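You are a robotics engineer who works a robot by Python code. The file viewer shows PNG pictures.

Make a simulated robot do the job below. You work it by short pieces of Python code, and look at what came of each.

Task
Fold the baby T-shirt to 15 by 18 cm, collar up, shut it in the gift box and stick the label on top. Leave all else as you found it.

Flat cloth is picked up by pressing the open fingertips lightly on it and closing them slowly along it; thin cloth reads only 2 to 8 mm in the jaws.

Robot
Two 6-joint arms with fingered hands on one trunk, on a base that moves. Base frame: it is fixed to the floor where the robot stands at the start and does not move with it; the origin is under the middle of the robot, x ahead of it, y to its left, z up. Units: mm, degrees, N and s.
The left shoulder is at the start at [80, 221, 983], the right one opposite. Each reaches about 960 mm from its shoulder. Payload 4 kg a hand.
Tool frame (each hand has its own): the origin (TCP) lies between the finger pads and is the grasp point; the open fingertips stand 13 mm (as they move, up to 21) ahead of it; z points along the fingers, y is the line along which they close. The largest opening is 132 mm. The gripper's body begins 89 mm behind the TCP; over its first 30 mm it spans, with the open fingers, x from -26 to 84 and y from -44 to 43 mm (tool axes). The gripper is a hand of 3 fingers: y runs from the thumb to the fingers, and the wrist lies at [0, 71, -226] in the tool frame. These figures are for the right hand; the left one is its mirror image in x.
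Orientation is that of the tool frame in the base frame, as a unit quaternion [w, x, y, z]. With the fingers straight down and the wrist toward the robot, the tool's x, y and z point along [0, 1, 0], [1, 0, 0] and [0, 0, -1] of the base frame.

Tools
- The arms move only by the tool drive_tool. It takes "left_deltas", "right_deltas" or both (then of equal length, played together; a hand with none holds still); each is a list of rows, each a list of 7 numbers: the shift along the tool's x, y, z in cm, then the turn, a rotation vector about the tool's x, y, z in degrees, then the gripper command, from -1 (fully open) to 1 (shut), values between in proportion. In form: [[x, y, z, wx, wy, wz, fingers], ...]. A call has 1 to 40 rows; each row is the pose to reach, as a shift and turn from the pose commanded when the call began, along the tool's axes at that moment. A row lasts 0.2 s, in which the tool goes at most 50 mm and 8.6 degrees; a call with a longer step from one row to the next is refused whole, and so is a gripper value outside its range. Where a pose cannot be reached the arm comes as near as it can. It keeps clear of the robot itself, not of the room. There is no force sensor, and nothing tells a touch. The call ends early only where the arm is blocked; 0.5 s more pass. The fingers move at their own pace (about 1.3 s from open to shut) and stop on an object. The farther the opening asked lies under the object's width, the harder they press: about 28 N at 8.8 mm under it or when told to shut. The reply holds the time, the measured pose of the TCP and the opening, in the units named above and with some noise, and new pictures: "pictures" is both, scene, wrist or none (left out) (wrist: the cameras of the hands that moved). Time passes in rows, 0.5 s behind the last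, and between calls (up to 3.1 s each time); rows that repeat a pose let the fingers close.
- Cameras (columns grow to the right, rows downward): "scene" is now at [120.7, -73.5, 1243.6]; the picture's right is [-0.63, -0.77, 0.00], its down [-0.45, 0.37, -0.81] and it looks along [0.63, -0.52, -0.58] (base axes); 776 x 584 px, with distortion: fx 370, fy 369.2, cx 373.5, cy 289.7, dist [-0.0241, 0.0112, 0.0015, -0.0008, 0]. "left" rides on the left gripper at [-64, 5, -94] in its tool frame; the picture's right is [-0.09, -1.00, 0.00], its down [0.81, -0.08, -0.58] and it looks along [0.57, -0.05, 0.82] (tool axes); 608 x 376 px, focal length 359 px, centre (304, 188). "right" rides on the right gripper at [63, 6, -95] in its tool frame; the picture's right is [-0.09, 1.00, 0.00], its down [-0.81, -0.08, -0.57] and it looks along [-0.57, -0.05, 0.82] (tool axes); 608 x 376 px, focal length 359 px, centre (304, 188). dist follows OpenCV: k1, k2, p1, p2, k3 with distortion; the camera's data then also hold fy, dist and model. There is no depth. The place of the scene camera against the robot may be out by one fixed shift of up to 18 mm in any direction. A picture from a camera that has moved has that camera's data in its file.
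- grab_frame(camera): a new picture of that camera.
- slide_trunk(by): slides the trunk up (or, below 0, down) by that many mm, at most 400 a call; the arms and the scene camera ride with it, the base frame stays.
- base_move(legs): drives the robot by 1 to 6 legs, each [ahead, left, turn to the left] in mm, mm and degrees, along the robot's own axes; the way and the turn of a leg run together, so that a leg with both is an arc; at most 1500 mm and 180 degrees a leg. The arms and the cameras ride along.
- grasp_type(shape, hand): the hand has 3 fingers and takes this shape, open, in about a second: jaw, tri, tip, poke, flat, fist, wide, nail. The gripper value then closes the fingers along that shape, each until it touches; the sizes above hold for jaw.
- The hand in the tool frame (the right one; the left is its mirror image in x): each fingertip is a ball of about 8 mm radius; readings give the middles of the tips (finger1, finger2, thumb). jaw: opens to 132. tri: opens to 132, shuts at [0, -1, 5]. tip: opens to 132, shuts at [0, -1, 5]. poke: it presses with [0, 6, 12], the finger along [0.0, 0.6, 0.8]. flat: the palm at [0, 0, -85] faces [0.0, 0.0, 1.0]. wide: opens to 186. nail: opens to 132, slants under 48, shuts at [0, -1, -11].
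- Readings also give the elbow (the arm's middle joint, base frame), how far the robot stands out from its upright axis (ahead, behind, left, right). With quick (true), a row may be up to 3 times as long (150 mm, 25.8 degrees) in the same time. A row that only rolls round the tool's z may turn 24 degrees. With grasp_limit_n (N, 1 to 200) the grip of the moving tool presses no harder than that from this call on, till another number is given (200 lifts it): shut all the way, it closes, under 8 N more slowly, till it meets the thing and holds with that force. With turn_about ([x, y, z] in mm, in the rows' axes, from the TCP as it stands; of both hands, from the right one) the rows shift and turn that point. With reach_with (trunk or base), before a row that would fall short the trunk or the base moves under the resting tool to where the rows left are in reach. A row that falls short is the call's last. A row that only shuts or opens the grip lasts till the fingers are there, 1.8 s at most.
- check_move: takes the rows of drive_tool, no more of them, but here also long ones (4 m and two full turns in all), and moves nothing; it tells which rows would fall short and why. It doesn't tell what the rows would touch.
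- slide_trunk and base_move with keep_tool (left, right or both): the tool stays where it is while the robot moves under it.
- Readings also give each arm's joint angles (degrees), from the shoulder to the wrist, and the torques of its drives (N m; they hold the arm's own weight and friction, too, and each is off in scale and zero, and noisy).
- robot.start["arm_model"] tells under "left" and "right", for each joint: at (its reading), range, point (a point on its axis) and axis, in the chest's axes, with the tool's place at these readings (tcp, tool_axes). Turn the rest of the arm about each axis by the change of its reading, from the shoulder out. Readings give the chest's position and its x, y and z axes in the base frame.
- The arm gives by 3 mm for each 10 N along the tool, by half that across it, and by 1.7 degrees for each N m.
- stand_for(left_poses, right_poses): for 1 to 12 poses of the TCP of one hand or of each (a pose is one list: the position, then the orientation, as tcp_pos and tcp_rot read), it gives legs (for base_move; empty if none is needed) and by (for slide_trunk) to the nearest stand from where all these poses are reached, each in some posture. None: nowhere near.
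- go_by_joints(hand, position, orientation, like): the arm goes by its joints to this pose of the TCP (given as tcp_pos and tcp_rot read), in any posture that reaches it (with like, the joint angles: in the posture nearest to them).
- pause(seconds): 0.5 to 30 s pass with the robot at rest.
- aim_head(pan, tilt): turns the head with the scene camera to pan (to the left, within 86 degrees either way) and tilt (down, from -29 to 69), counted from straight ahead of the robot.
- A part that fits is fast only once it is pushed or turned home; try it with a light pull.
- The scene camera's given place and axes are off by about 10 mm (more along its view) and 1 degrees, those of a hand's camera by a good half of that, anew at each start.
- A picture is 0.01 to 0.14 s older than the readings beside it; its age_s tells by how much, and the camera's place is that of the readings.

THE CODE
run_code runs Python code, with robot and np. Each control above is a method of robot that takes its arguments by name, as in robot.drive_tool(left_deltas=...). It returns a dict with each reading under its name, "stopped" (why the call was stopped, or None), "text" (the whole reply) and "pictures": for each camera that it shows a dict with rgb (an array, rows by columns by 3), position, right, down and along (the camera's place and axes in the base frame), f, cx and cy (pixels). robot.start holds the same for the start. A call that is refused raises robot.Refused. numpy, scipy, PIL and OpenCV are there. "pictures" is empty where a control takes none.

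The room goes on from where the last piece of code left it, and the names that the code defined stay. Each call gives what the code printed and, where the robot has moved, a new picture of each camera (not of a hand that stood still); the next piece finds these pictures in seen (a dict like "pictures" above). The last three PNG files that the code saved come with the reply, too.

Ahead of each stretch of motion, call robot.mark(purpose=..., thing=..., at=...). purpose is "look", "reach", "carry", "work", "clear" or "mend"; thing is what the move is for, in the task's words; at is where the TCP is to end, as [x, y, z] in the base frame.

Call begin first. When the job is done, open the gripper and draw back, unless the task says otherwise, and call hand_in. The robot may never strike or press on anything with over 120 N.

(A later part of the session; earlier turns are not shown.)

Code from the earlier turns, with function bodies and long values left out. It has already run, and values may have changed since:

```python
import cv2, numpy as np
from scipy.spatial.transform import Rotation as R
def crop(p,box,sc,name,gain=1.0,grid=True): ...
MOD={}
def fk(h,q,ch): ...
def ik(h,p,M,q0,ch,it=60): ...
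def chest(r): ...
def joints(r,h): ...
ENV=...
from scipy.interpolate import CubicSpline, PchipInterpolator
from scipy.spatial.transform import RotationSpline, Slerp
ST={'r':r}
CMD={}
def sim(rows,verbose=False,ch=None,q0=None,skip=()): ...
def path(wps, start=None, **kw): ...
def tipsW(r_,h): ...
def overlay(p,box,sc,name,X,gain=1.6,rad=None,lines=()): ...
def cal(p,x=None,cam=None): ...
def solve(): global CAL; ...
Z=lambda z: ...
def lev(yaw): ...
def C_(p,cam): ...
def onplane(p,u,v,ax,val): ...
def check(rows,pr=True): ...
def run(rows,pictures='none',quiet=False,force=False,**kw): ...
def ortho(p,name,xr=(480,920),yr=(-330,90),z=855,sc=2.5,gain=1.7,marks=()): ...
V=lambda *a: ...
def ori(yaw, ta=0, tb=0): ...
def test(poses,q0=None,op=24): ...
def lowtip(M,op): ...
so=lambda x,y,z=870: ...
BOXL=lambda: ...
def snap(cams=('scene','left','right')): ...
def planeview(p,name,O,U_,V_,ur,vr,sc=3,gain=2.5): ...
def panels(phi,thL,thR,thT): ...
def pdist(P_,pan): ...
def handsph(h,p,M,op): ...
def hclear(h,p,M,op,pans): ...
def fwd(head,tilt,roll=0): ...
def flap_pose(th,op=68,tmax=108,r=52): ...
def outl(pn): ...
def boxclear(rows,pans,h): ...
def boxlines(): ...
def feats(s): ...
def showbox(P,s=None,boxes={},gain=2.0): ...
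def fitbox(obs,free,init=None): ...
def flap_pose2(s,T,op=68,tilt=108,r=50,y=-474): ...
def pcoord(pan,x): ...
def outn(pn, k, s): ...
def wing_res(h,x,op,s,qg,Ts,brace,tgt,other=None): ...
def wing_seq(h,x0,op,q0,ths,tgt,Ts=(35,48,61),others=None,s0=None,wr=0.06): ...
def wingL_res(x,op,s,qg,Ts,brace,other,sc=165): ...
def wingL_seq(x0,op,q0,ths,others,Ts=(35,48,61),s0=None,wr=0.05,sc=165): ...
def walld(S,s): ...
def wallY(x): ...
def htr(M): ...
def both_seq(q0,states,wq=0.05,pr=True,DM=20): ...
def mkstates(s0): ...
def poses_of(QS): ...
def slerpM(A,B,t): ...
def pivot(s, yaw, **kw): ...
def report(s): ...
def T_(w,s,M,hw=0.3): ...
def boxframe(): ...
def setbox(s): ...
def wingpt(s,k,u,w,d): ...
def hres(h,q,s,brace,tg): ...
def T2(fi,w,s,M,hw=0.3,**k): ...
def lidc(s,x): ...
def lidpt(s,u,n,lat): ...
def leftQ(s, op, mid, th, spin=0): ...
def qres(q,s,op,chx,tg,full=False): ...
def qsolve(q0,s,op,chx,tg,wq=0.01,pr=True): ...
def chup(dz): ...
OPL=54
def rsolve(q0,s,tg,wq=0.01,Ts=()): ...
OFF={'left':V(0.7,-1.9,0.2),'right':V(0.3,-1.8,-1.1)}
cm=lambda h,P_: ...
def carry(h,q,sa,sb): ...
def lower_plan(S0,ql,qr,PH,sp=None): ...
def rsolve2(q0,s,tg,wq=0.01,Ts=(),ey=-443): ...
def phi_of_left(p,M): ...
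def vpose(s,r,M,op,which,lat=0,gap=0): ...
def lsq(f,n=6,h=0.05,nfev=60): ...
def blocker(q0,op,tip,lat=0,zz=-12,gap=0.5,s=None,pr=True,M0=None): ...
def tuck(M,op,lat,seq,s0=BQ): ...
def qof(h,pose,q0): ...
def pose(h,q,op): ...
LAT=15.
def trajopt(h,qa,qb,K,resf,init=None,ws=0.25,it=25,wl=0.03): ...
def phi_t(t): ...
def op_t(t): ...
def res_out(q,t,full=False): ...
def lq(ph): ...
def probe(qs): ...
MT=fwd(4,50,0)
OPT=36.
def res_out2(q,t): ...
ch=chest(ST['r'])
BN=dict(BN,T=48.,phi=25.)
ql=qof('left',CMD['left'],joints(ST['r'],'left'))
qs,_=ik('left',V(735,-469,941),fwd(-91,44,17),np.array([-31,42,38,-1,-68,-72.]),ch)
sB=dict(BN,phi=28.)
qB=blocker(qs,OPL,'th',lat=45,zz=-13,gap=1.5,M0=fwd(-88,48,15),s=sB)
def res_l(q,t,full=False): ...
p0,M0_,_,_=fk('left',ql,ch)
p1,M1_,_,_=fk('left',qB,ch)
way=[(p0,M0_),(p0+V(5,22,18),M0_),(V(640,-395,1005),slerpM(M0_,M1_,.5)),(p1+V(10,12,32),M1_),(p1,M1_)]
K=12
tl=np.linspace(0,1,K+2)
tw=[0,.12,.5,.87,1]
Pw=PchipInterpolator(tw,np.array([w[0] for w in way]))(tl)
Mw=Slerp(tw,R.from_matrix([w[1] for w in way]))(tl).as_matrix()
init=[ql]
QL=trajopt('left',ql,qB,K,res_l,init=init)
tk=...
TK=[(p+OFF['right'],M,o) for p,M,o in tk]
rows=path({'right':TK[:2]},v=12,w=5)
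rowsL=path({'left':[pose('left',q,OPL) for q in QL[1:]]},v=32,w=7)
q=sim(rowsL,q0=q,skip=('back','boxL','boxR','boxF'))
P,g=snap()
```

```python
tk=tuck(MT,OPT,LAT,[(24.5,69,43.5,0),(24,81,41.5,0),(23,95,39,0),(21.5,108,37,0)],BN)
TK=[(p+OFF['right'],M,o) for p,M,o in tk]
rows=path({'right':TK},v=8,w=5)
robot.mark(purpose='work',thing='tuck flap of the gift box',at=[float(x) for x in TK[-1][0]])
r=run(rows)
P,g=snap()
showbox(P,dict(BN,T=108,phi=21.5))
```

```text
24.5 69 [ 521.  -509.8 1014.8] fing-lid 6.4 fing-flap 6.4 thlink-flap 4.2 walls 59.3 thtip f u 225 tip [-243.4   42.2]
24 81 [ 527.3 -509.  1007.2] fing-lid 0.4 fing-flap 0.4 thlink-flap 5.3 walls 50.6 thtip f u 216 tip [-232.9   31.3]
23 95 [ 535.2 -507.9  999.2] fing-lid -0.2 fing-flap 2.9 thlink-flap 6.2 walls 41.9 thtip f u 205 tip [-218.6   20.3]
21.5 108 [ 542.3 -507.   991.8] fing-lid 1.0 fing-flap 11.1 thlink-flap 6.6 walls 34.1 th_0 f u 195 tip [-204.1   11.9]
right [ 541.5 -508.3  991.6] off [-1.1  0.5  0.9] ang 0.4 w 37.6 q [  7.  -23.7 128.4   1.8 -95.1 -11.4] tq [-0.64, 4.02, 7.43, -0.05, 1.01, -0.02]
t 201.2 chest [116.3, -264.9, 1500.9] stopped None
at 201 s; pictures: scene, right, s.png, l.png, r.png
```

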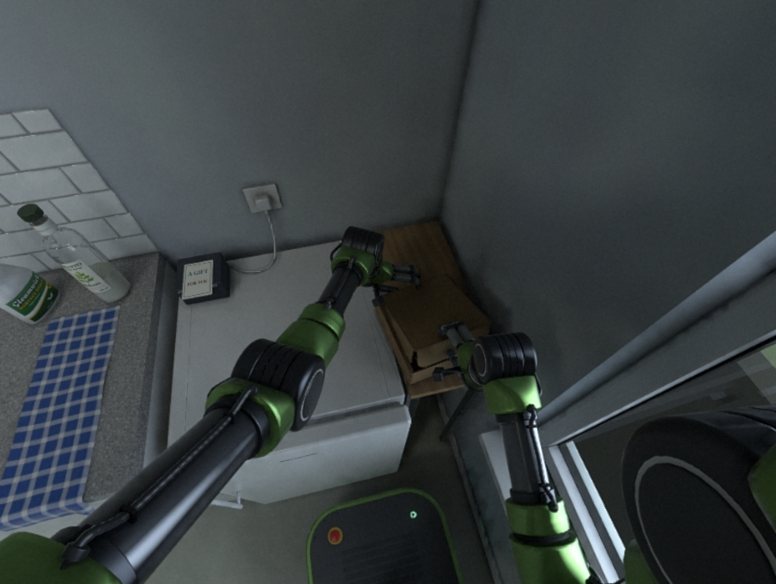

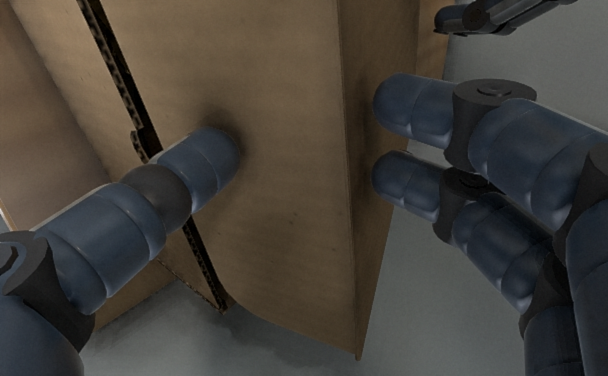

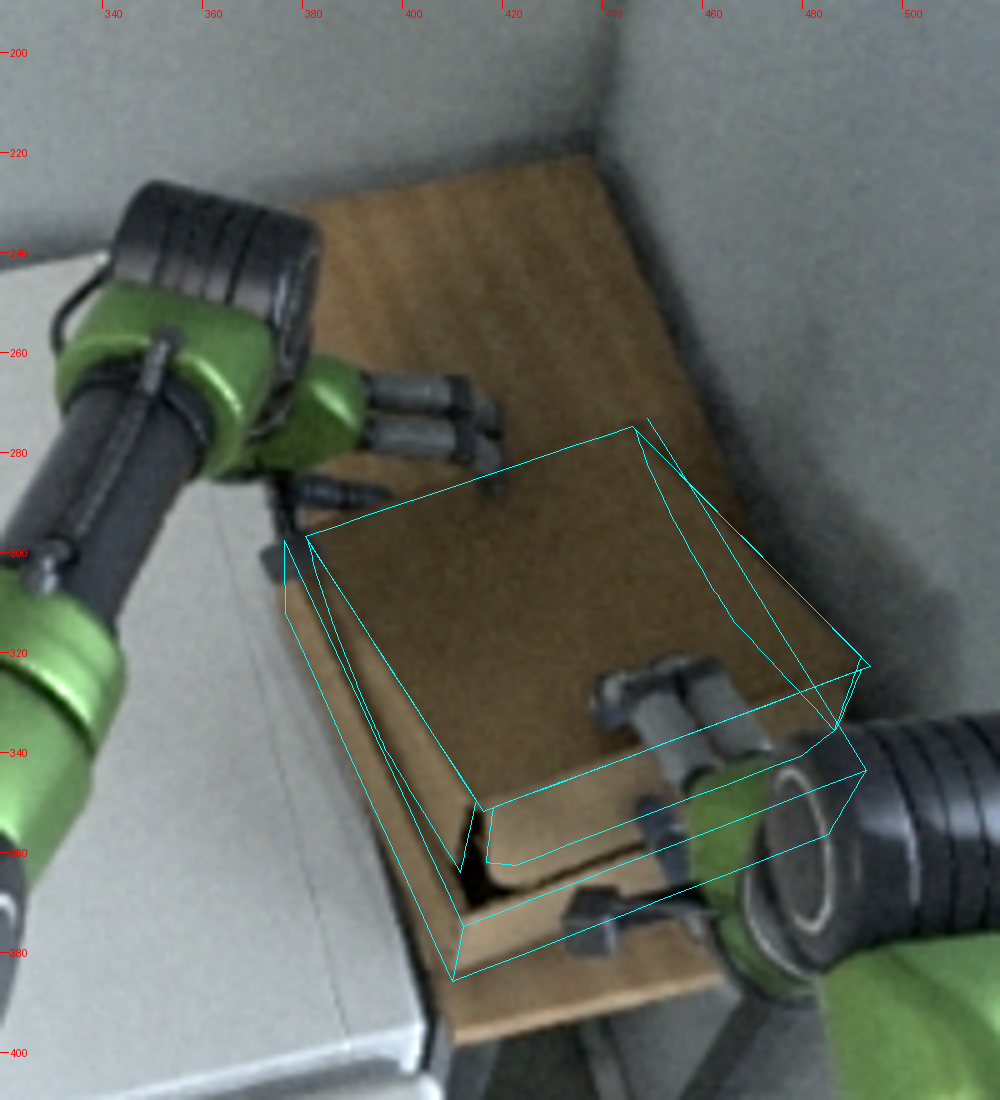

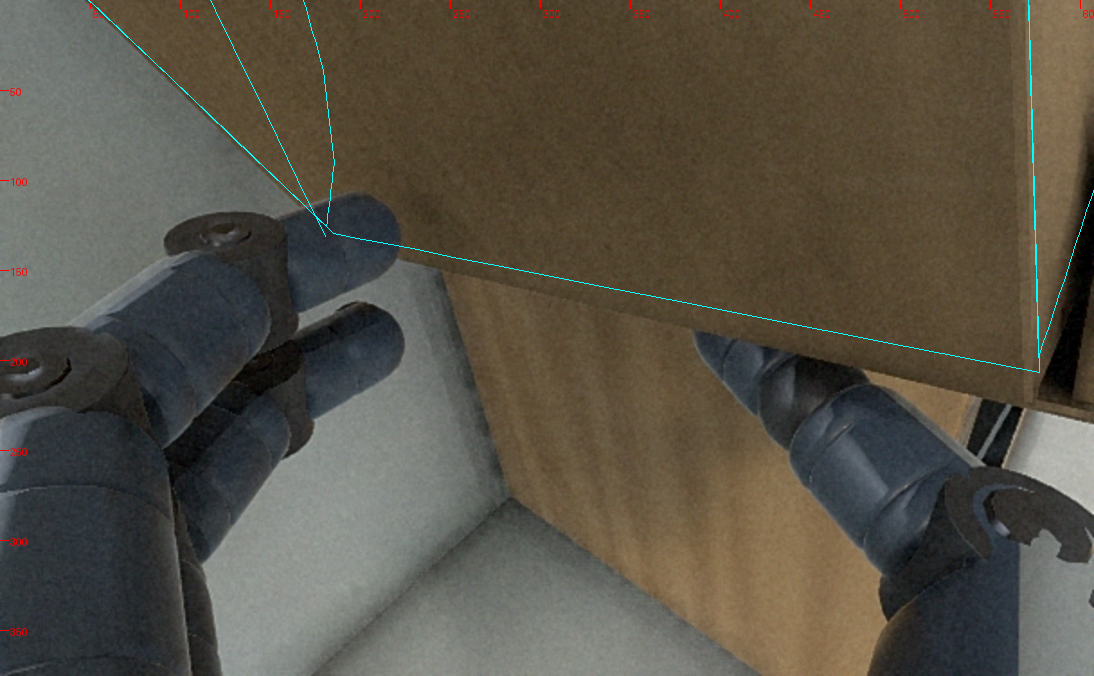

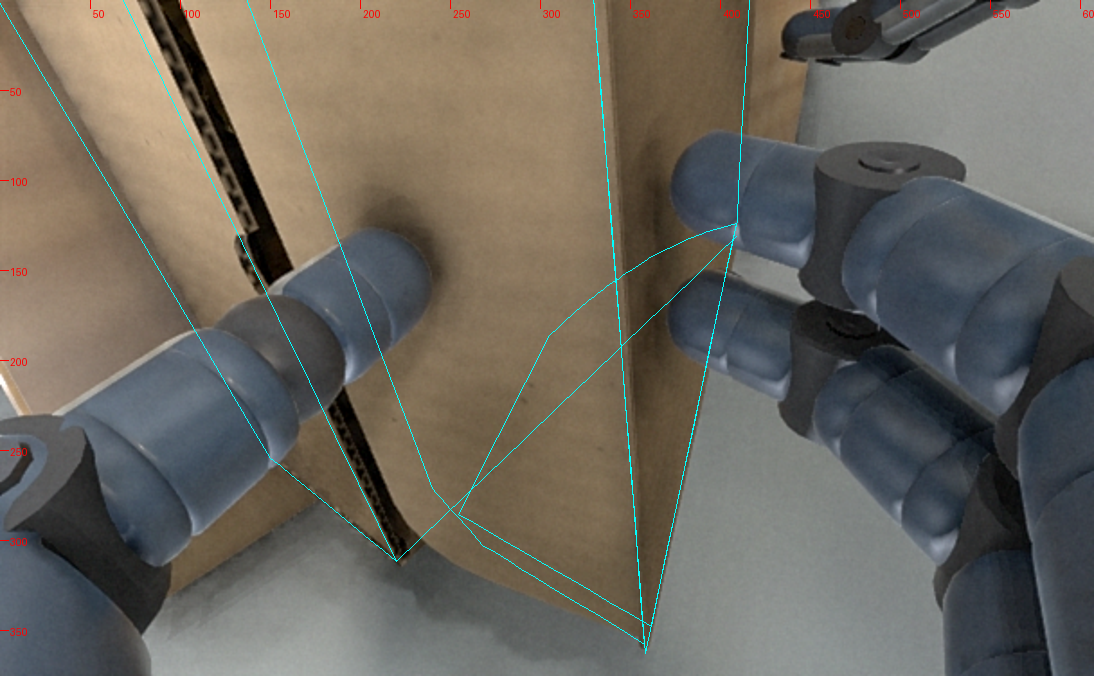

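```python
Ps,Pl,Pr=P['scene'],P['left'],P['right']
crop(Pr,(60,0,400,376),3,'a.png') if False else None
obs=[(Pl,('blt','brt'),(250,151)),(Pl,('blt','brt'),(600,233)),(Pl,('hr','cr'),(55,3)),(Pl,('hr','cr'),(140,90)),
 (Pr,'cr',(358,359)),(Pr,('cl','cr'),(337,2)),(Pr,('Tl','Tr'),(107,2)),(Pr,('Tl','Tr'),(150,108)),(Pr,('Tl','Tr'),(213,265)),(Pr,('flt','frt'),(88,2)),(Pr,('flt','frt'),(134,122)),(Pr,'frt',(223,313)),(Pr,('Tr0','Tr1'),(300,335)),(Pr,('hl','hr'),(418,30)),
 (Ps,('Tl','Tr'),(425,366.5)),(Ps,('Tl','Tr'),(445,359)),(Ps,('cl','cr'),(430,345.5)),(Ps,'flb',(410.5,385))]
BT=fitbox(obs,['x','y','yaw','phi','T'],dict(BN,T=98.,phi=21.5))
pn=setbox(BT); o_,B_=boxframe(); print('tip',((pn['flap'][0]+67*pn['flap'][1]-o_)@B_).round(1))
tp=tipsW(ST['r'],'right'); print(tp)
th=np.array(tp[2]); print('thumb r',pcoord(pn['flap'],th),(th-pn['flap'][0])@outn(pn,'flap',BT),[lidc(BT,np.array(t)).round(1) for t in tp[:2]])
showbox(P,BT,boxes={'scene':((380,300,480,400),9)})
```

```text
{'x': 744.6, 'y': -498.8, 'yaw': 6.9, 'phi': 21.2, 'L': 87.0, 'R': 87.0, 'T': 96.5, 'roll': 0.0, 'pitch': 0.0, 'dz': 0.0} [ 0.6 -0.2 -1.7 -0.1 -0.2  0.8  0.5  0.9  0.6 -0.5  1.3 -1.  -0.  -0.9  0.4  1.6 -0.6 -0.5 -0.2 -0.6 -1.3]
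tip [-217.4    0.    12.8]
[[ 561.7 -494.9 1009.2]
 [ 562.7 -518.8 1008.9]
 [ 526.3 -510.1  967.3]]
thumb r (np.float64(39.58486959661251), np.float64(15.124574994648592)) 7.812248449258192 [array([198.9,  12.2,  25.9]), array([200.5,  11.2,   2.1])]
at 201 s; pictures: s.png, l.png, r.png
```

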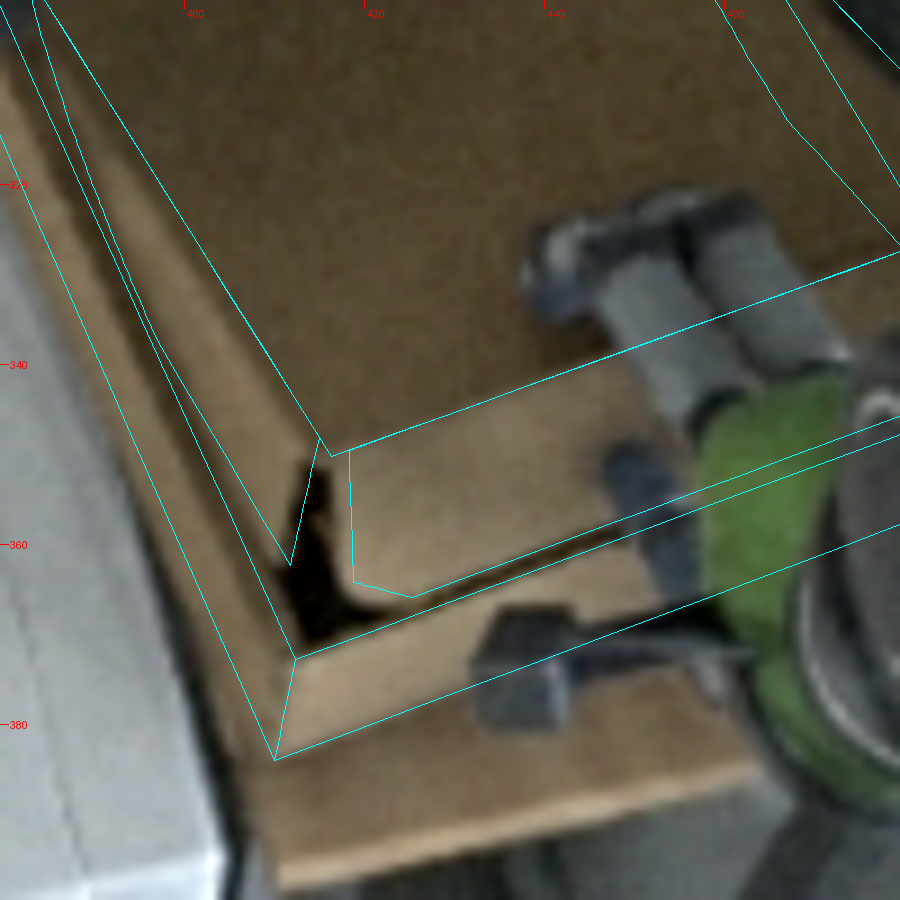

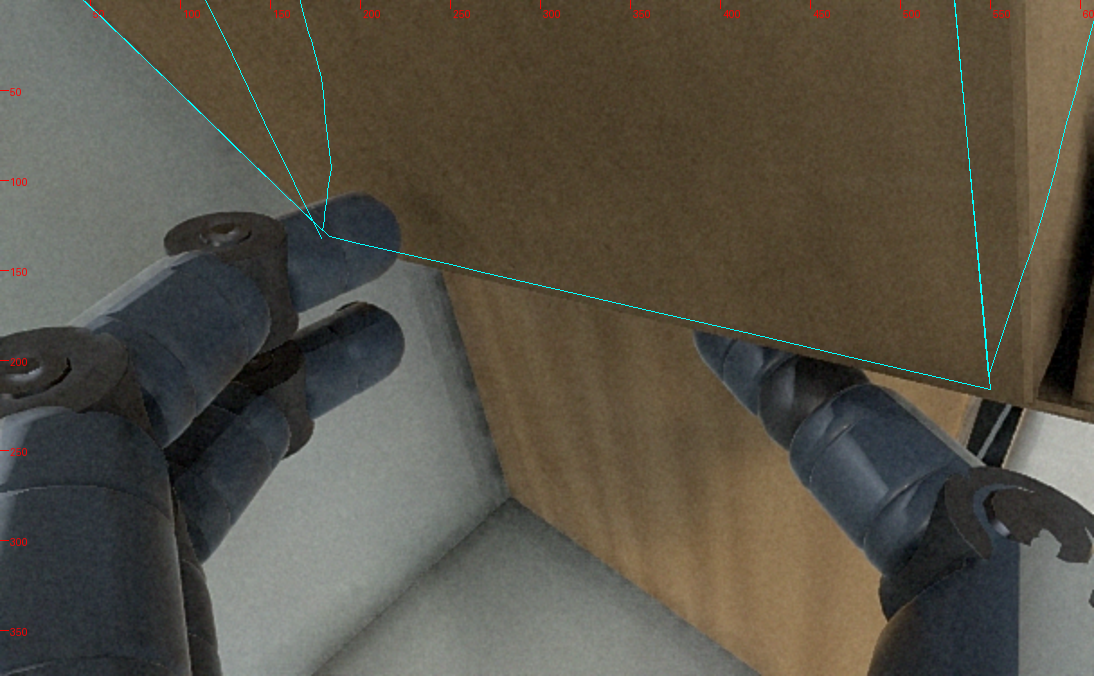

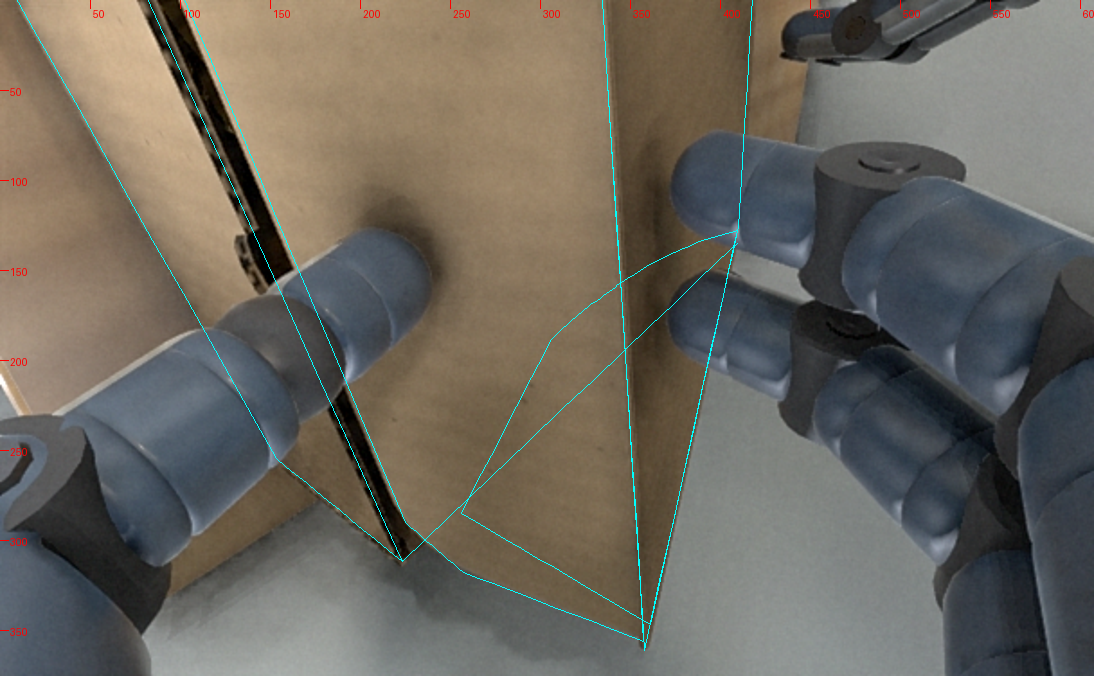

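```python
BT=dict(BT,x=744.2,y=-495.3,yaw=7.4)
def tpos(ph,T,r_): return vpose(dict(BT,phi=float(ph),T=float(T)),r_,MT,OPT,'t',LAT,0)
base_=CMD['right'][0]-tpos(21.2,96.5,39.6); print(base_)
seq=[(21,103,39),(20,109,38),(17.5,108,38),(16,106.5,38)]
_=tuck(MT,OPT,LAT,[(*x,-1.7) for x in seq],BT)
TK=[(tpos(*x)+base_,MT,OPT) for x in seq]; print([t[0].round(1) for t in TK])
rows=path({'right':TK},v=7,w=5)
robot.mark(purpose='work',thing='tuck flap of the gift box',at=[float(x) for x in TK[-1][0]])
r=run(rows)
P,g=snap()
showbox(P,dict(BT,T=106.5,phi=16),boxes={'scene':((380,300,480,400),9)})
```

```text
[ 5.2 -1.  -0.5]
21 103 [ 543.2 -507.1  988.9] fing-lid -0.8 fing-flap 9.6 thlink-flap 4.8 walls 31.3 th_0 f u 196 tip [-210.    10.7]
20 109 [ 546.6 -506.6  985. ] fing-lid 0.2 fing-flap 14.2 thlink-flap 4.9 walls 27.3 th_0 f u 191 tip [-203.2    6.5]
17.5 108 [ 544.6 -506.9  975.9] fing-lid -0.7 fing-flap 15.2 thlink-flap 4.9 walls 18.3 th_0 f u 190 tip [-204.5   -2.3]
16 106.5 [ 543.  -507.1  970.6] fing-lid -1.3 fing-flap 15.2 thlink-flap 4.9 walls 13.2 thtip f u 190 tip [-206.1   -7.7]
[array([ 546.7, -508.2,  988.6]), array([ 550.1, -507.8,  984.6]), array([ 548.1, -508.1,  975.4]), array([ 546.5, -508.3,  970. ])]
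right [ 545.7 -507.6  971.2] off [-0.8  0.7  1.2] ang 0.3 w 35.5 q [  6.7 -23.4 124.8   1.8 -91.8 -11.2] tq [-1.48, 3.16, 8.12, -0.02, 0.95, 0.06]
t 203.0 chest [116.5, -264.9, 1500.9] stopped None
at 203 s; pictures: scene, right, s.png, l.png, r.png
```

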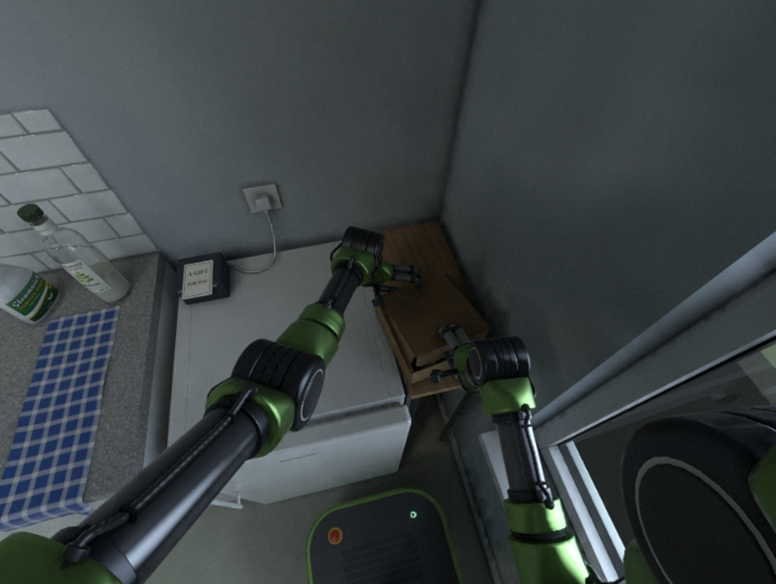

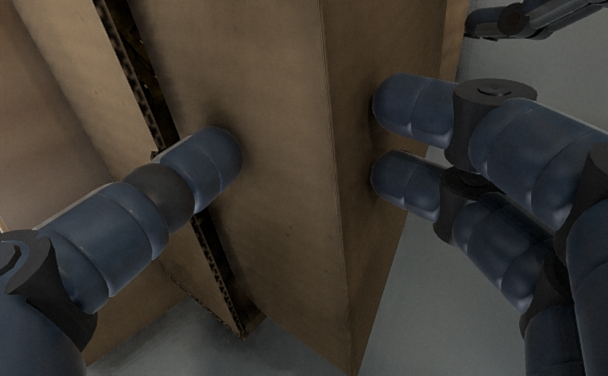

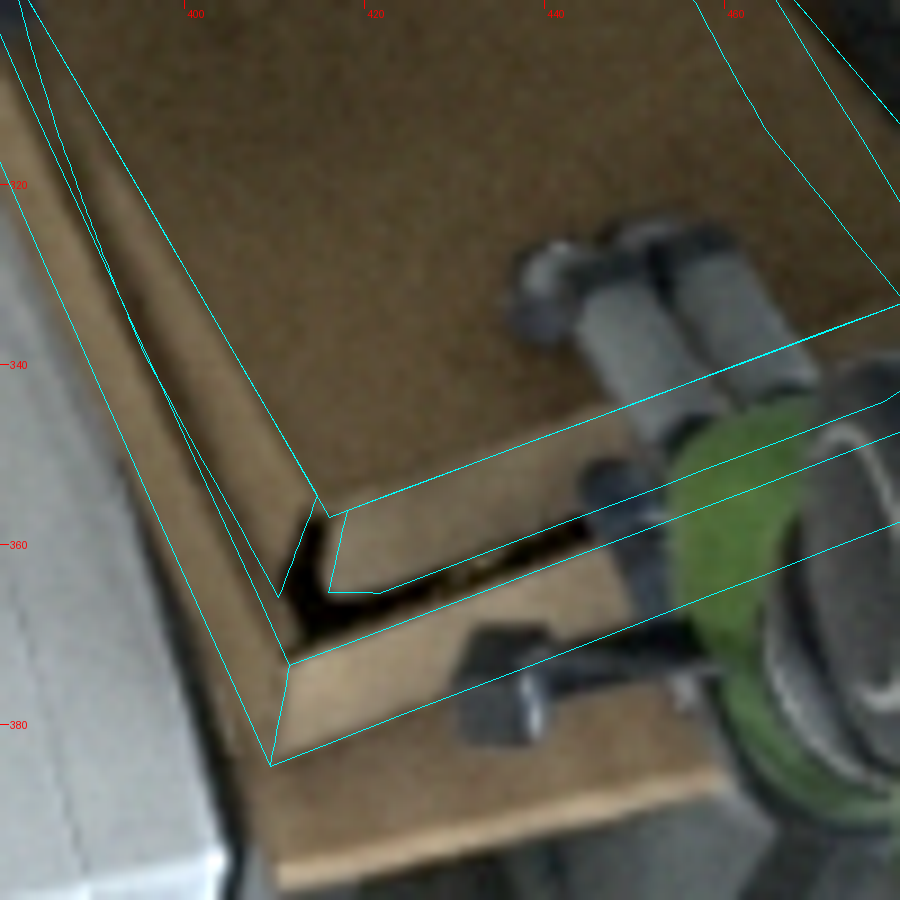

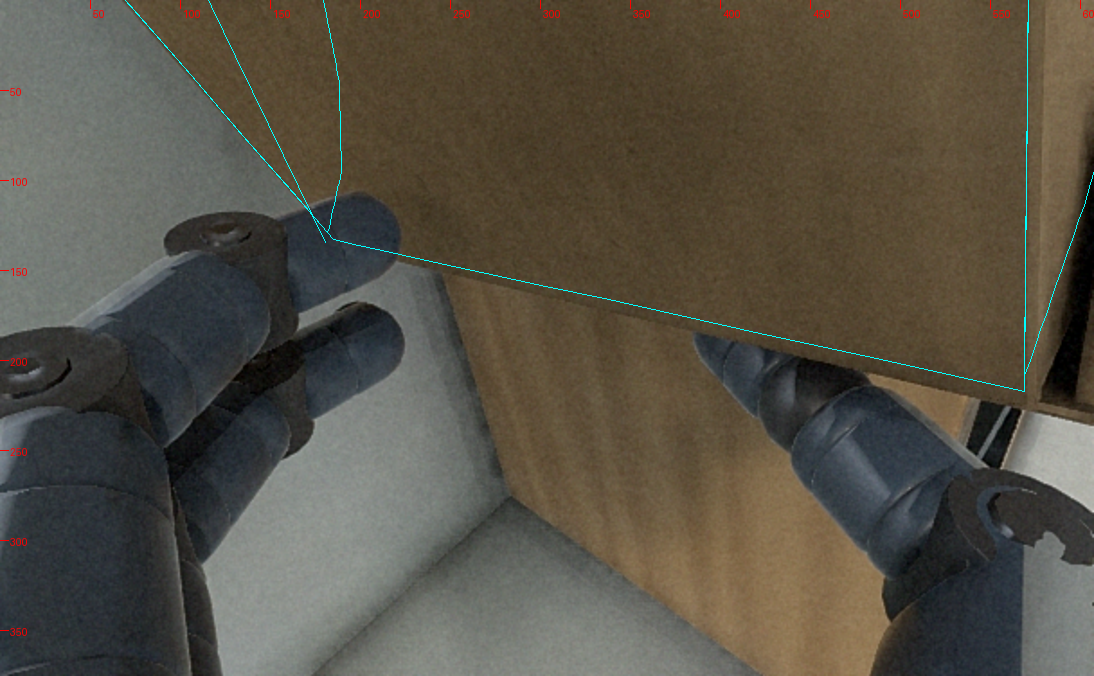

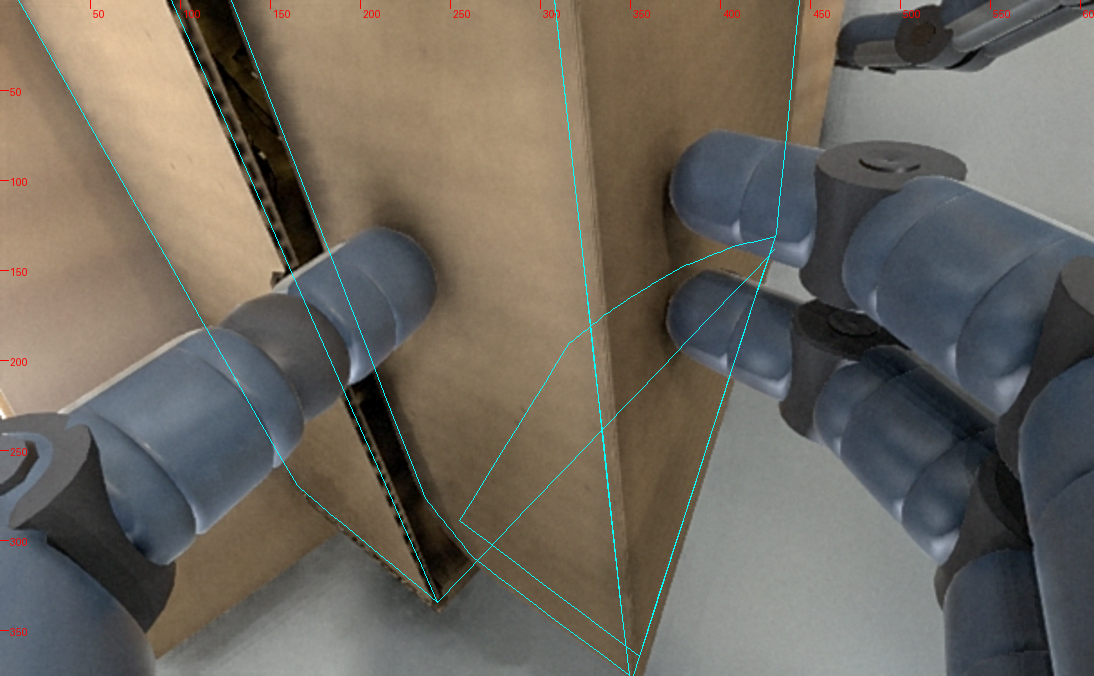

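```python
ch=chest(ST['r'])
def fpose(ph,u,n,M,lat,s0=None):
    s=dict(s0 or BT,phi=float(ph)); return lidpt(s,u,n,lat)-M@V(0,OPT/2+8.3,5)
pc=CMD['right'][0]-OFF['right']; fc=lidc(dict(BT,phi=16.4),pc+MT@V(0,OPT/2+8.3,5)); print('now',fc, CMD['right'][0])
seq=[(14.8,fc[0],48.5),(12.8,fc[0]-0.5,42),(9.5,fc[0]-1.5,35),(5,fc[0]-2.5,31),(-0.4,fc[0]-3,30)]
TK=[]
for ph,u,tl_ in seq:
    M=fwd(4+(50-tl_)*0.17,tl_,0); p=fpose(ph,u,fc[1],M,fc[2]); TK.append((p+OFF['right'],M,OPT))
rows=path({'right':TK},v=9,w=5)
for p,M,o in rows['right']:
    S,N=handsph('right',np.array(p)-OFF['right'],M,o); wd=walld(S,BT); m=np.array([n[:2]=='th' for n in N]); o_,B_=boxframe()
    print(np.round(p,1),htr(M).round(),'thumb-wall',round(wd[m].min(),1),'th',((S[N.index('thtip'),:3]-o_)@B_).round(1),'f',((S[N.index('f1tip'),:3]-o_)@B_).round(1),((S[N.index('f2tip'),:3]-o_)@B_).round(1))
q=sim(rows,skip=('back','boxL','boxR','boxF')); print(check(rows))
```

```text
now [187.4   9.5  13.2] [ 546.5 -508.3  970. ]
[ 545.6 -508.4  968.1] [ 4. 49. -0.] thumb-wall 11.8 th [-212.    15.2   20. ] f [-177.1   25.2   59.9] [-178.5    1.2   59.9]
[ 543.4 -508.8  964.3] [ 5. 47. -0.] thumb-wall 8.9 th [-215.4   15.    16.9] f [-178.6   25.2   55.1] [-179.8    1.2   55.1]
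[ 541.3 -509.4  961.6] [ 5. 42. -0.] thumb-wall 7.6 th [-219.4   14.6   15.5] f [-179.8   25.2   50.6] [-180.6    1.2   50.6]
[ 539.2 -510.   956.9] [ 6. 37. -0.] thumb-wall 5.4 th [-223.2   14.1   12.1] f [-181.1   25.2   43.9] [-181.6    1.2   44. ]
[ 537.3 -510.5  949.7] [ 7. 33. -0.] thumb-wall 2.8 th [-226.4   13.6    6.1] f [-182.4   25.2   35.1] [-182.7    1.2   35.1]
[ 536.  -510.8  941.3] [ 7. 31. -0.] thumb-wall 3.0 th [-228.5   13.3   -1.5] f [-183.4   25.2   25.6] [-183.4    1.2   25.6]
[ 535.2 -511.   932.8] [ 7. 30. -0.] thumb-wall 4.0 th [-229.5   13.2   -9.7] f [-184.1   25.2   16.9] [-184.1    1.2   16.9]
[ 534.8 -511.   926.4] [ 7. 30. -0.] thumb-wall 4.5 th [-230.    13.2  -16. ] f [-184.4   25.2   10.4] [-184.5    1.2   10.4]
[ 534.8 -511.   924.3] [ 7. 30.  0.] thumb-wall 4.6 th [-230.1   13.2  -18.1] f [-184.5   25.2    8.2] [-184.5    1.2    8.2]
n 9 {'err': (np.float64(0.0), 8, 'right'), 'arms': ((124, 'cam-finger'), 0), 'right': ((74, 'hand-boxF'), 8), 'right_m': (2.7, 5)} {'right': [6.0, -13.0, 114.0, -3.0, -111.0, -14.0]}
True
at 203 s; pictures: scene
```

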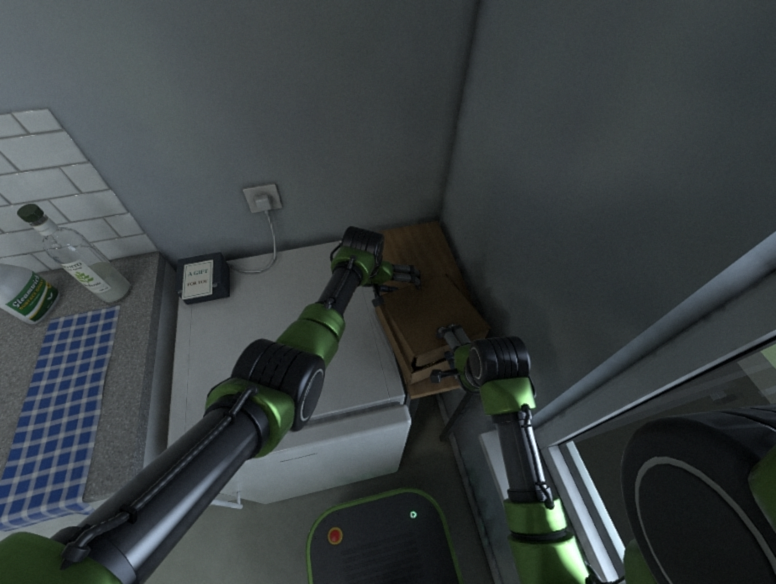

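```python
def fpose(ph,u,n,M,lat,op,s0=None):
    s=dict(s0 or BT,phi=float(ph)); return lidpt(s,u,n,lat)-M@V(0,op/2+8.3,5)
seq=[(15.0,fc[0],47.5,36),(13.8,fc[0],41,37),(12.3,fc[0]-0.5,37,46),(8,fc[0]-1.5,35,54),(-0.4,fc[0]-2,34,54)]
TK=[]
for ph,u,tl_,op in seq:
    M=fwd(4+(50-tl_)*0.17,tl_,0); p=fpose(ph,u,fc[1],M,fc[2],op); TK.append((p+OFF['right'],M,op))
rows=path({'right':TK},v=9,w=4)
mn=1e9
for p,M,o in rows['right']:
    S,N=handsph('right',np.array(p)-OFF['right'],M,o); wd=walld(S,BT); m=np.array([n[:2]=='th' for n in N]); o_,B_=boxframe(); mn=min(mn,wd[m].min())
    print(np.round(p,1),htr(M).round(),round(o),'thumb-wall',round(wd[m].min(),1),'th',((S[N.index('thtip'),:3]-o_)@B_).round(1),'f',((S[N.index('f1tip'),:3]-o_)@B_).round(1))
q=sim(rows,skip=('back','boxL','boxR','boxF'))
if mn>6.5 and check(rows):
    robot.mark(purpose='work',thing='gift box lid',at=[float(x) for x in TK[-1][0]])
    r=run(rows)
    P,g=snap()
    showbox(P,dict(BT,T=90,phi=0),boxes={'scene':((360,260,510,400),7)})
```

```text
[ 545.7 -508.4  968.5] [ 4. 49. -0.] 36 thumb-wall 12.3 th [-212.    15.1   20.5] f [-177.    25.2   60.2]
[ 543.8 -508.8  966.3] [ 5. 46. -0.] 36 thumb-wall 10.8 th [-215.1   15.    18.8] f [-178.2   25.2   57. ]
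[ 542.2 -509.2  965.6] [ 5. 43. -0.] 37 thumb-wall 10.9 th [-218.2   14.7   18.9] f [-178.8   25.2   55.2]
[ 539.2 -509.8  963.4] [ 6. 39. -0.] 41 thumb-wall 9.7 th [-224.2   14.4   16.4] f [-179.6   25.2   52.8]
[ 534.5 -510.5  956.9] [ 6. 37. -0.] 48 thumb-wall 9.6 th [-232.7   14.2    8.9] f [-181.    25.2   47.1]
[ 531.4 -511.   949.5] [ 6. 36. -0.] 51 thumb-wall 12.4 th [-237.9   14.1    0.7] f [-182.4   25.2   40.4]
[ 529.5 -511.3  941.6] [ 7. 35. -0.] 54 thumb-wall 15.6 th [-241.1   14.    -7.5] f [-183.1   25.2   32.8]
[ 528.2 -511.5  933.7] [ 7. 35. -0.] 54 thumb-wall 17.1 th [-242.6   14.   -15.4] f [-184.3   25.2   24.7]
[ 527.4 -511.6  925.6] [ 7. 34. -0.] 54 thumb-wall 18.1 th [-243.6   13.9  -23.3] f [-185.1   25.2   16.5]
[ 527.  -511.7  919.6] [ 7. 34. -0.] 54 thumb-wall 18.5 th [-244.    13.9  -29.3] f [-185.3   25.2   10.3]
[ 527.  -511.7  917.5] [ 7. 34.  0.] 54 thumb-wall 18.5 th [-244.    13.9  -31.2] f [-185.4   25.2    8.2]
n 11 {'err': (np.float64(0.0), 10, 'right'), 'arms': ((123, 'cam-finger'), 2), 'right': ((70, 'hand-boxF'), 10), 'right_m': (7.2, 4)} {'right': [6.0, -17.0, 116.0, -1.0, -104.0, -14.0]}
right [ 527.6 -510.8  918.6] off [0.6 0.9 1.1] ang 0.5 w 53.9 q [   6.2  -17.5  116.1   -1.4 -104.   -13.7] tq [-0.7, 3.01, 7.25, -0.23, -0.29, 0.02]
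t 206.1 chest [117.0, -265.0, 1500.9] stopped None
at 206 s; pictures: scene, right, s.png, l.png, r.png
```

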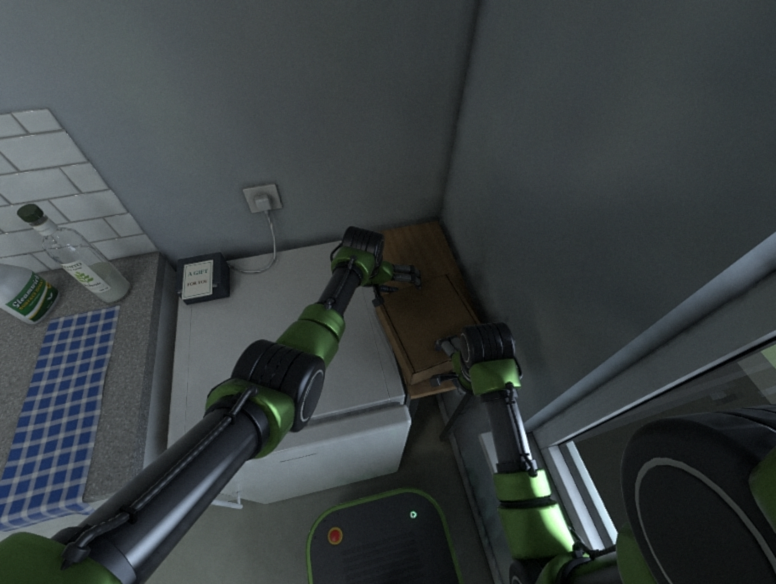

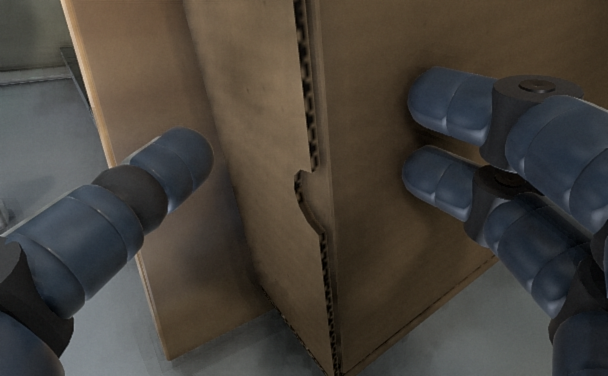

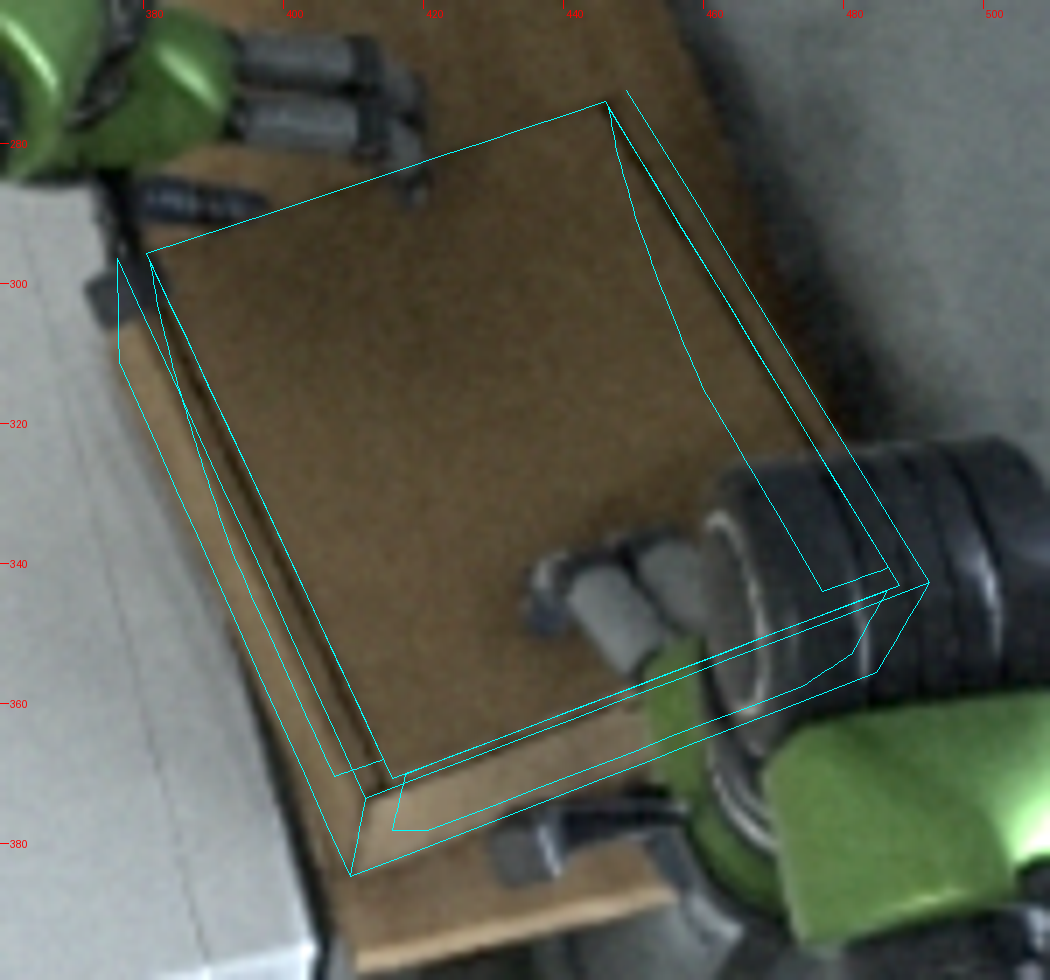

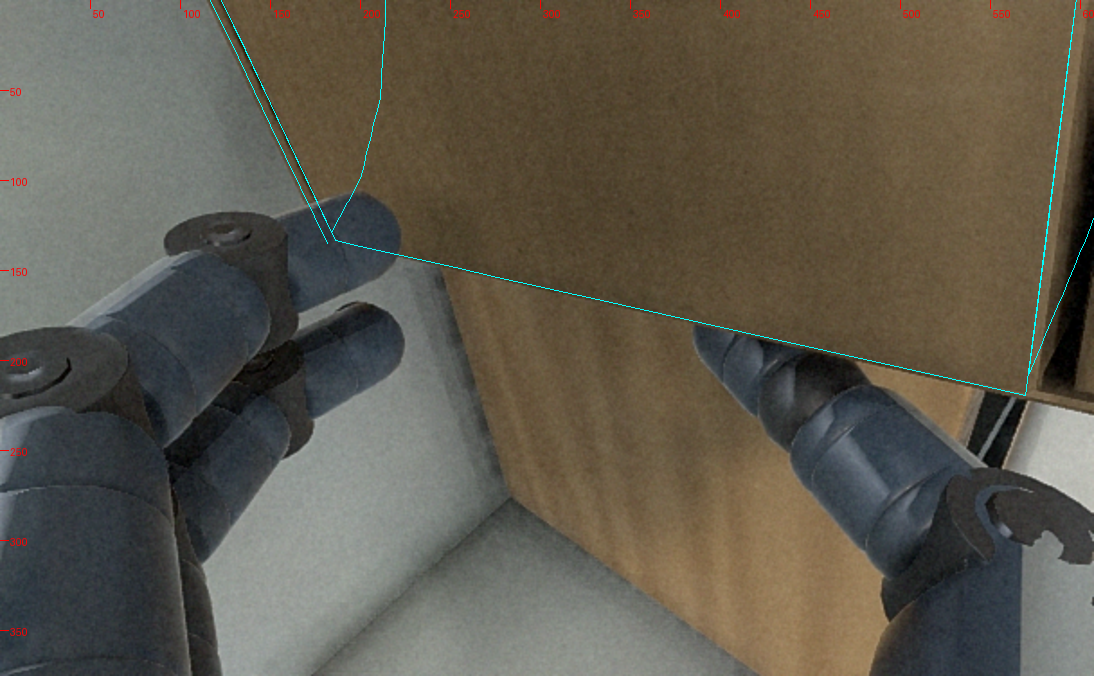

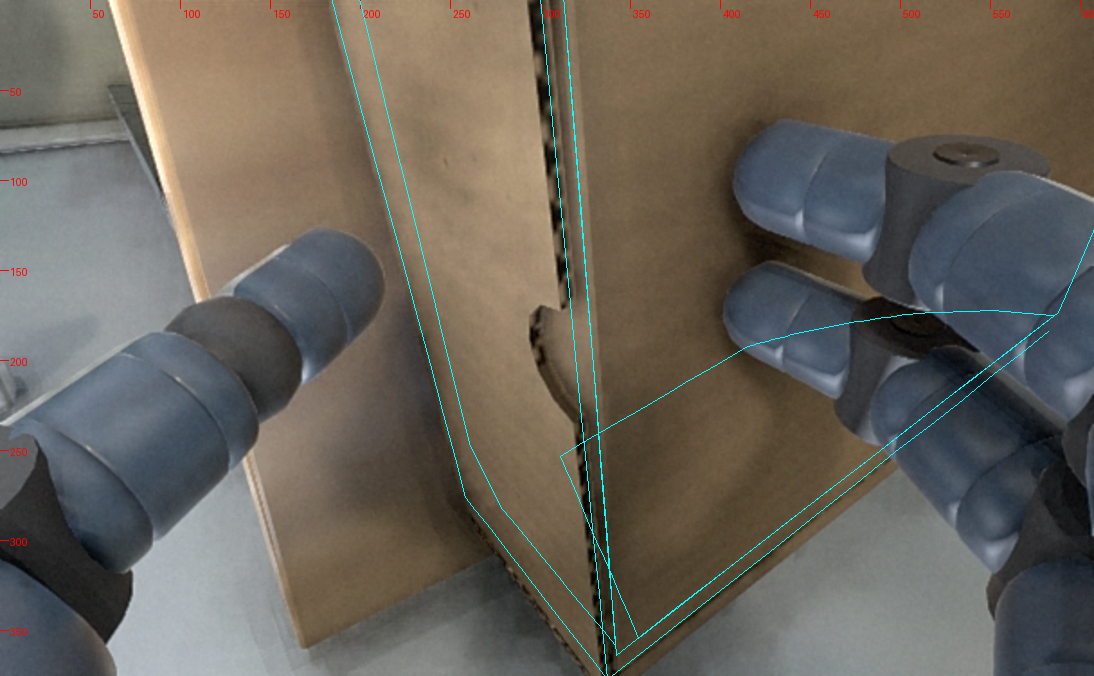

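```python
print(ENV)
cs=cal(P['scene'])
lab=[V(842,19,926),V(842,96,926),V(959,96,926),V(959,19,926),V(842,19,926)]
disp=[V(877,-3,925),V(877,115,925),V(984,115,925),V(984,-3,925),V(877,-3,925),V(877,-3,850),V(877,115,850)]
overlay(cs,(160,235,260,325),10,'a.png',[],gain=1.6,lines=[lab,disp])
overlay(cs,(160,235,260,325),10,'b.png',[],gain=2.6,lines=[])
```

```text
{'fridge': (array([ 437. , -412.5,  -11. ]), array([1007. ,  147.5,  850. ])), 'counter': (array([432. , 177.5, -11. ]), array([1047. , 1497.5,  911. ])), 'disp': (array([875. ,  -4.5, 850. ]), array([984. , 115.5, 927. ])), 'label': (array([840. ,  16.5, 921. ]), array([882. ,  96.5, 928. ])), 'rwall': (array([-898. , -902.5,  -11. ]), array([1102. , -662.5, 2389. ])), 'sill': ([-600, -700, 620], [390, -580, 660]), 'bwall': (array([1042. , -902.5,  -11. ]), array([1202. , 1497.5, 2389. ])), 'shelf': (array([ 485. , -662.5,  824. ]), array([1007. , -417.5,  850. ])), 'boxL': (array([ 515. , -374.5,  850. ]), array([ 737. , -364.5,  925. ])), 'boxR': (array([ 515. , -572.5,  850. ]), array([ 737. , -562.5,  925. ])), 'boxF': (array([ 514. , -572.5,  850. ]), array([ 518. , -364.5,  925. ])), 'bottle': (array([887. , 232.5, 911. ]), array([ 972. ,  319.5, 1214. ])), 'plug': (array([1007. , -177.5,  869. ]), array([1047. , -132.5, 1064. ])), 'handle': ([378, 90, 640], [435, 120, 842]), 'back': (array([ 730., -570.,  850.]), array([ 735., -365.,  926.]))}
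at 206 s; pictures: a.png, b.png
```

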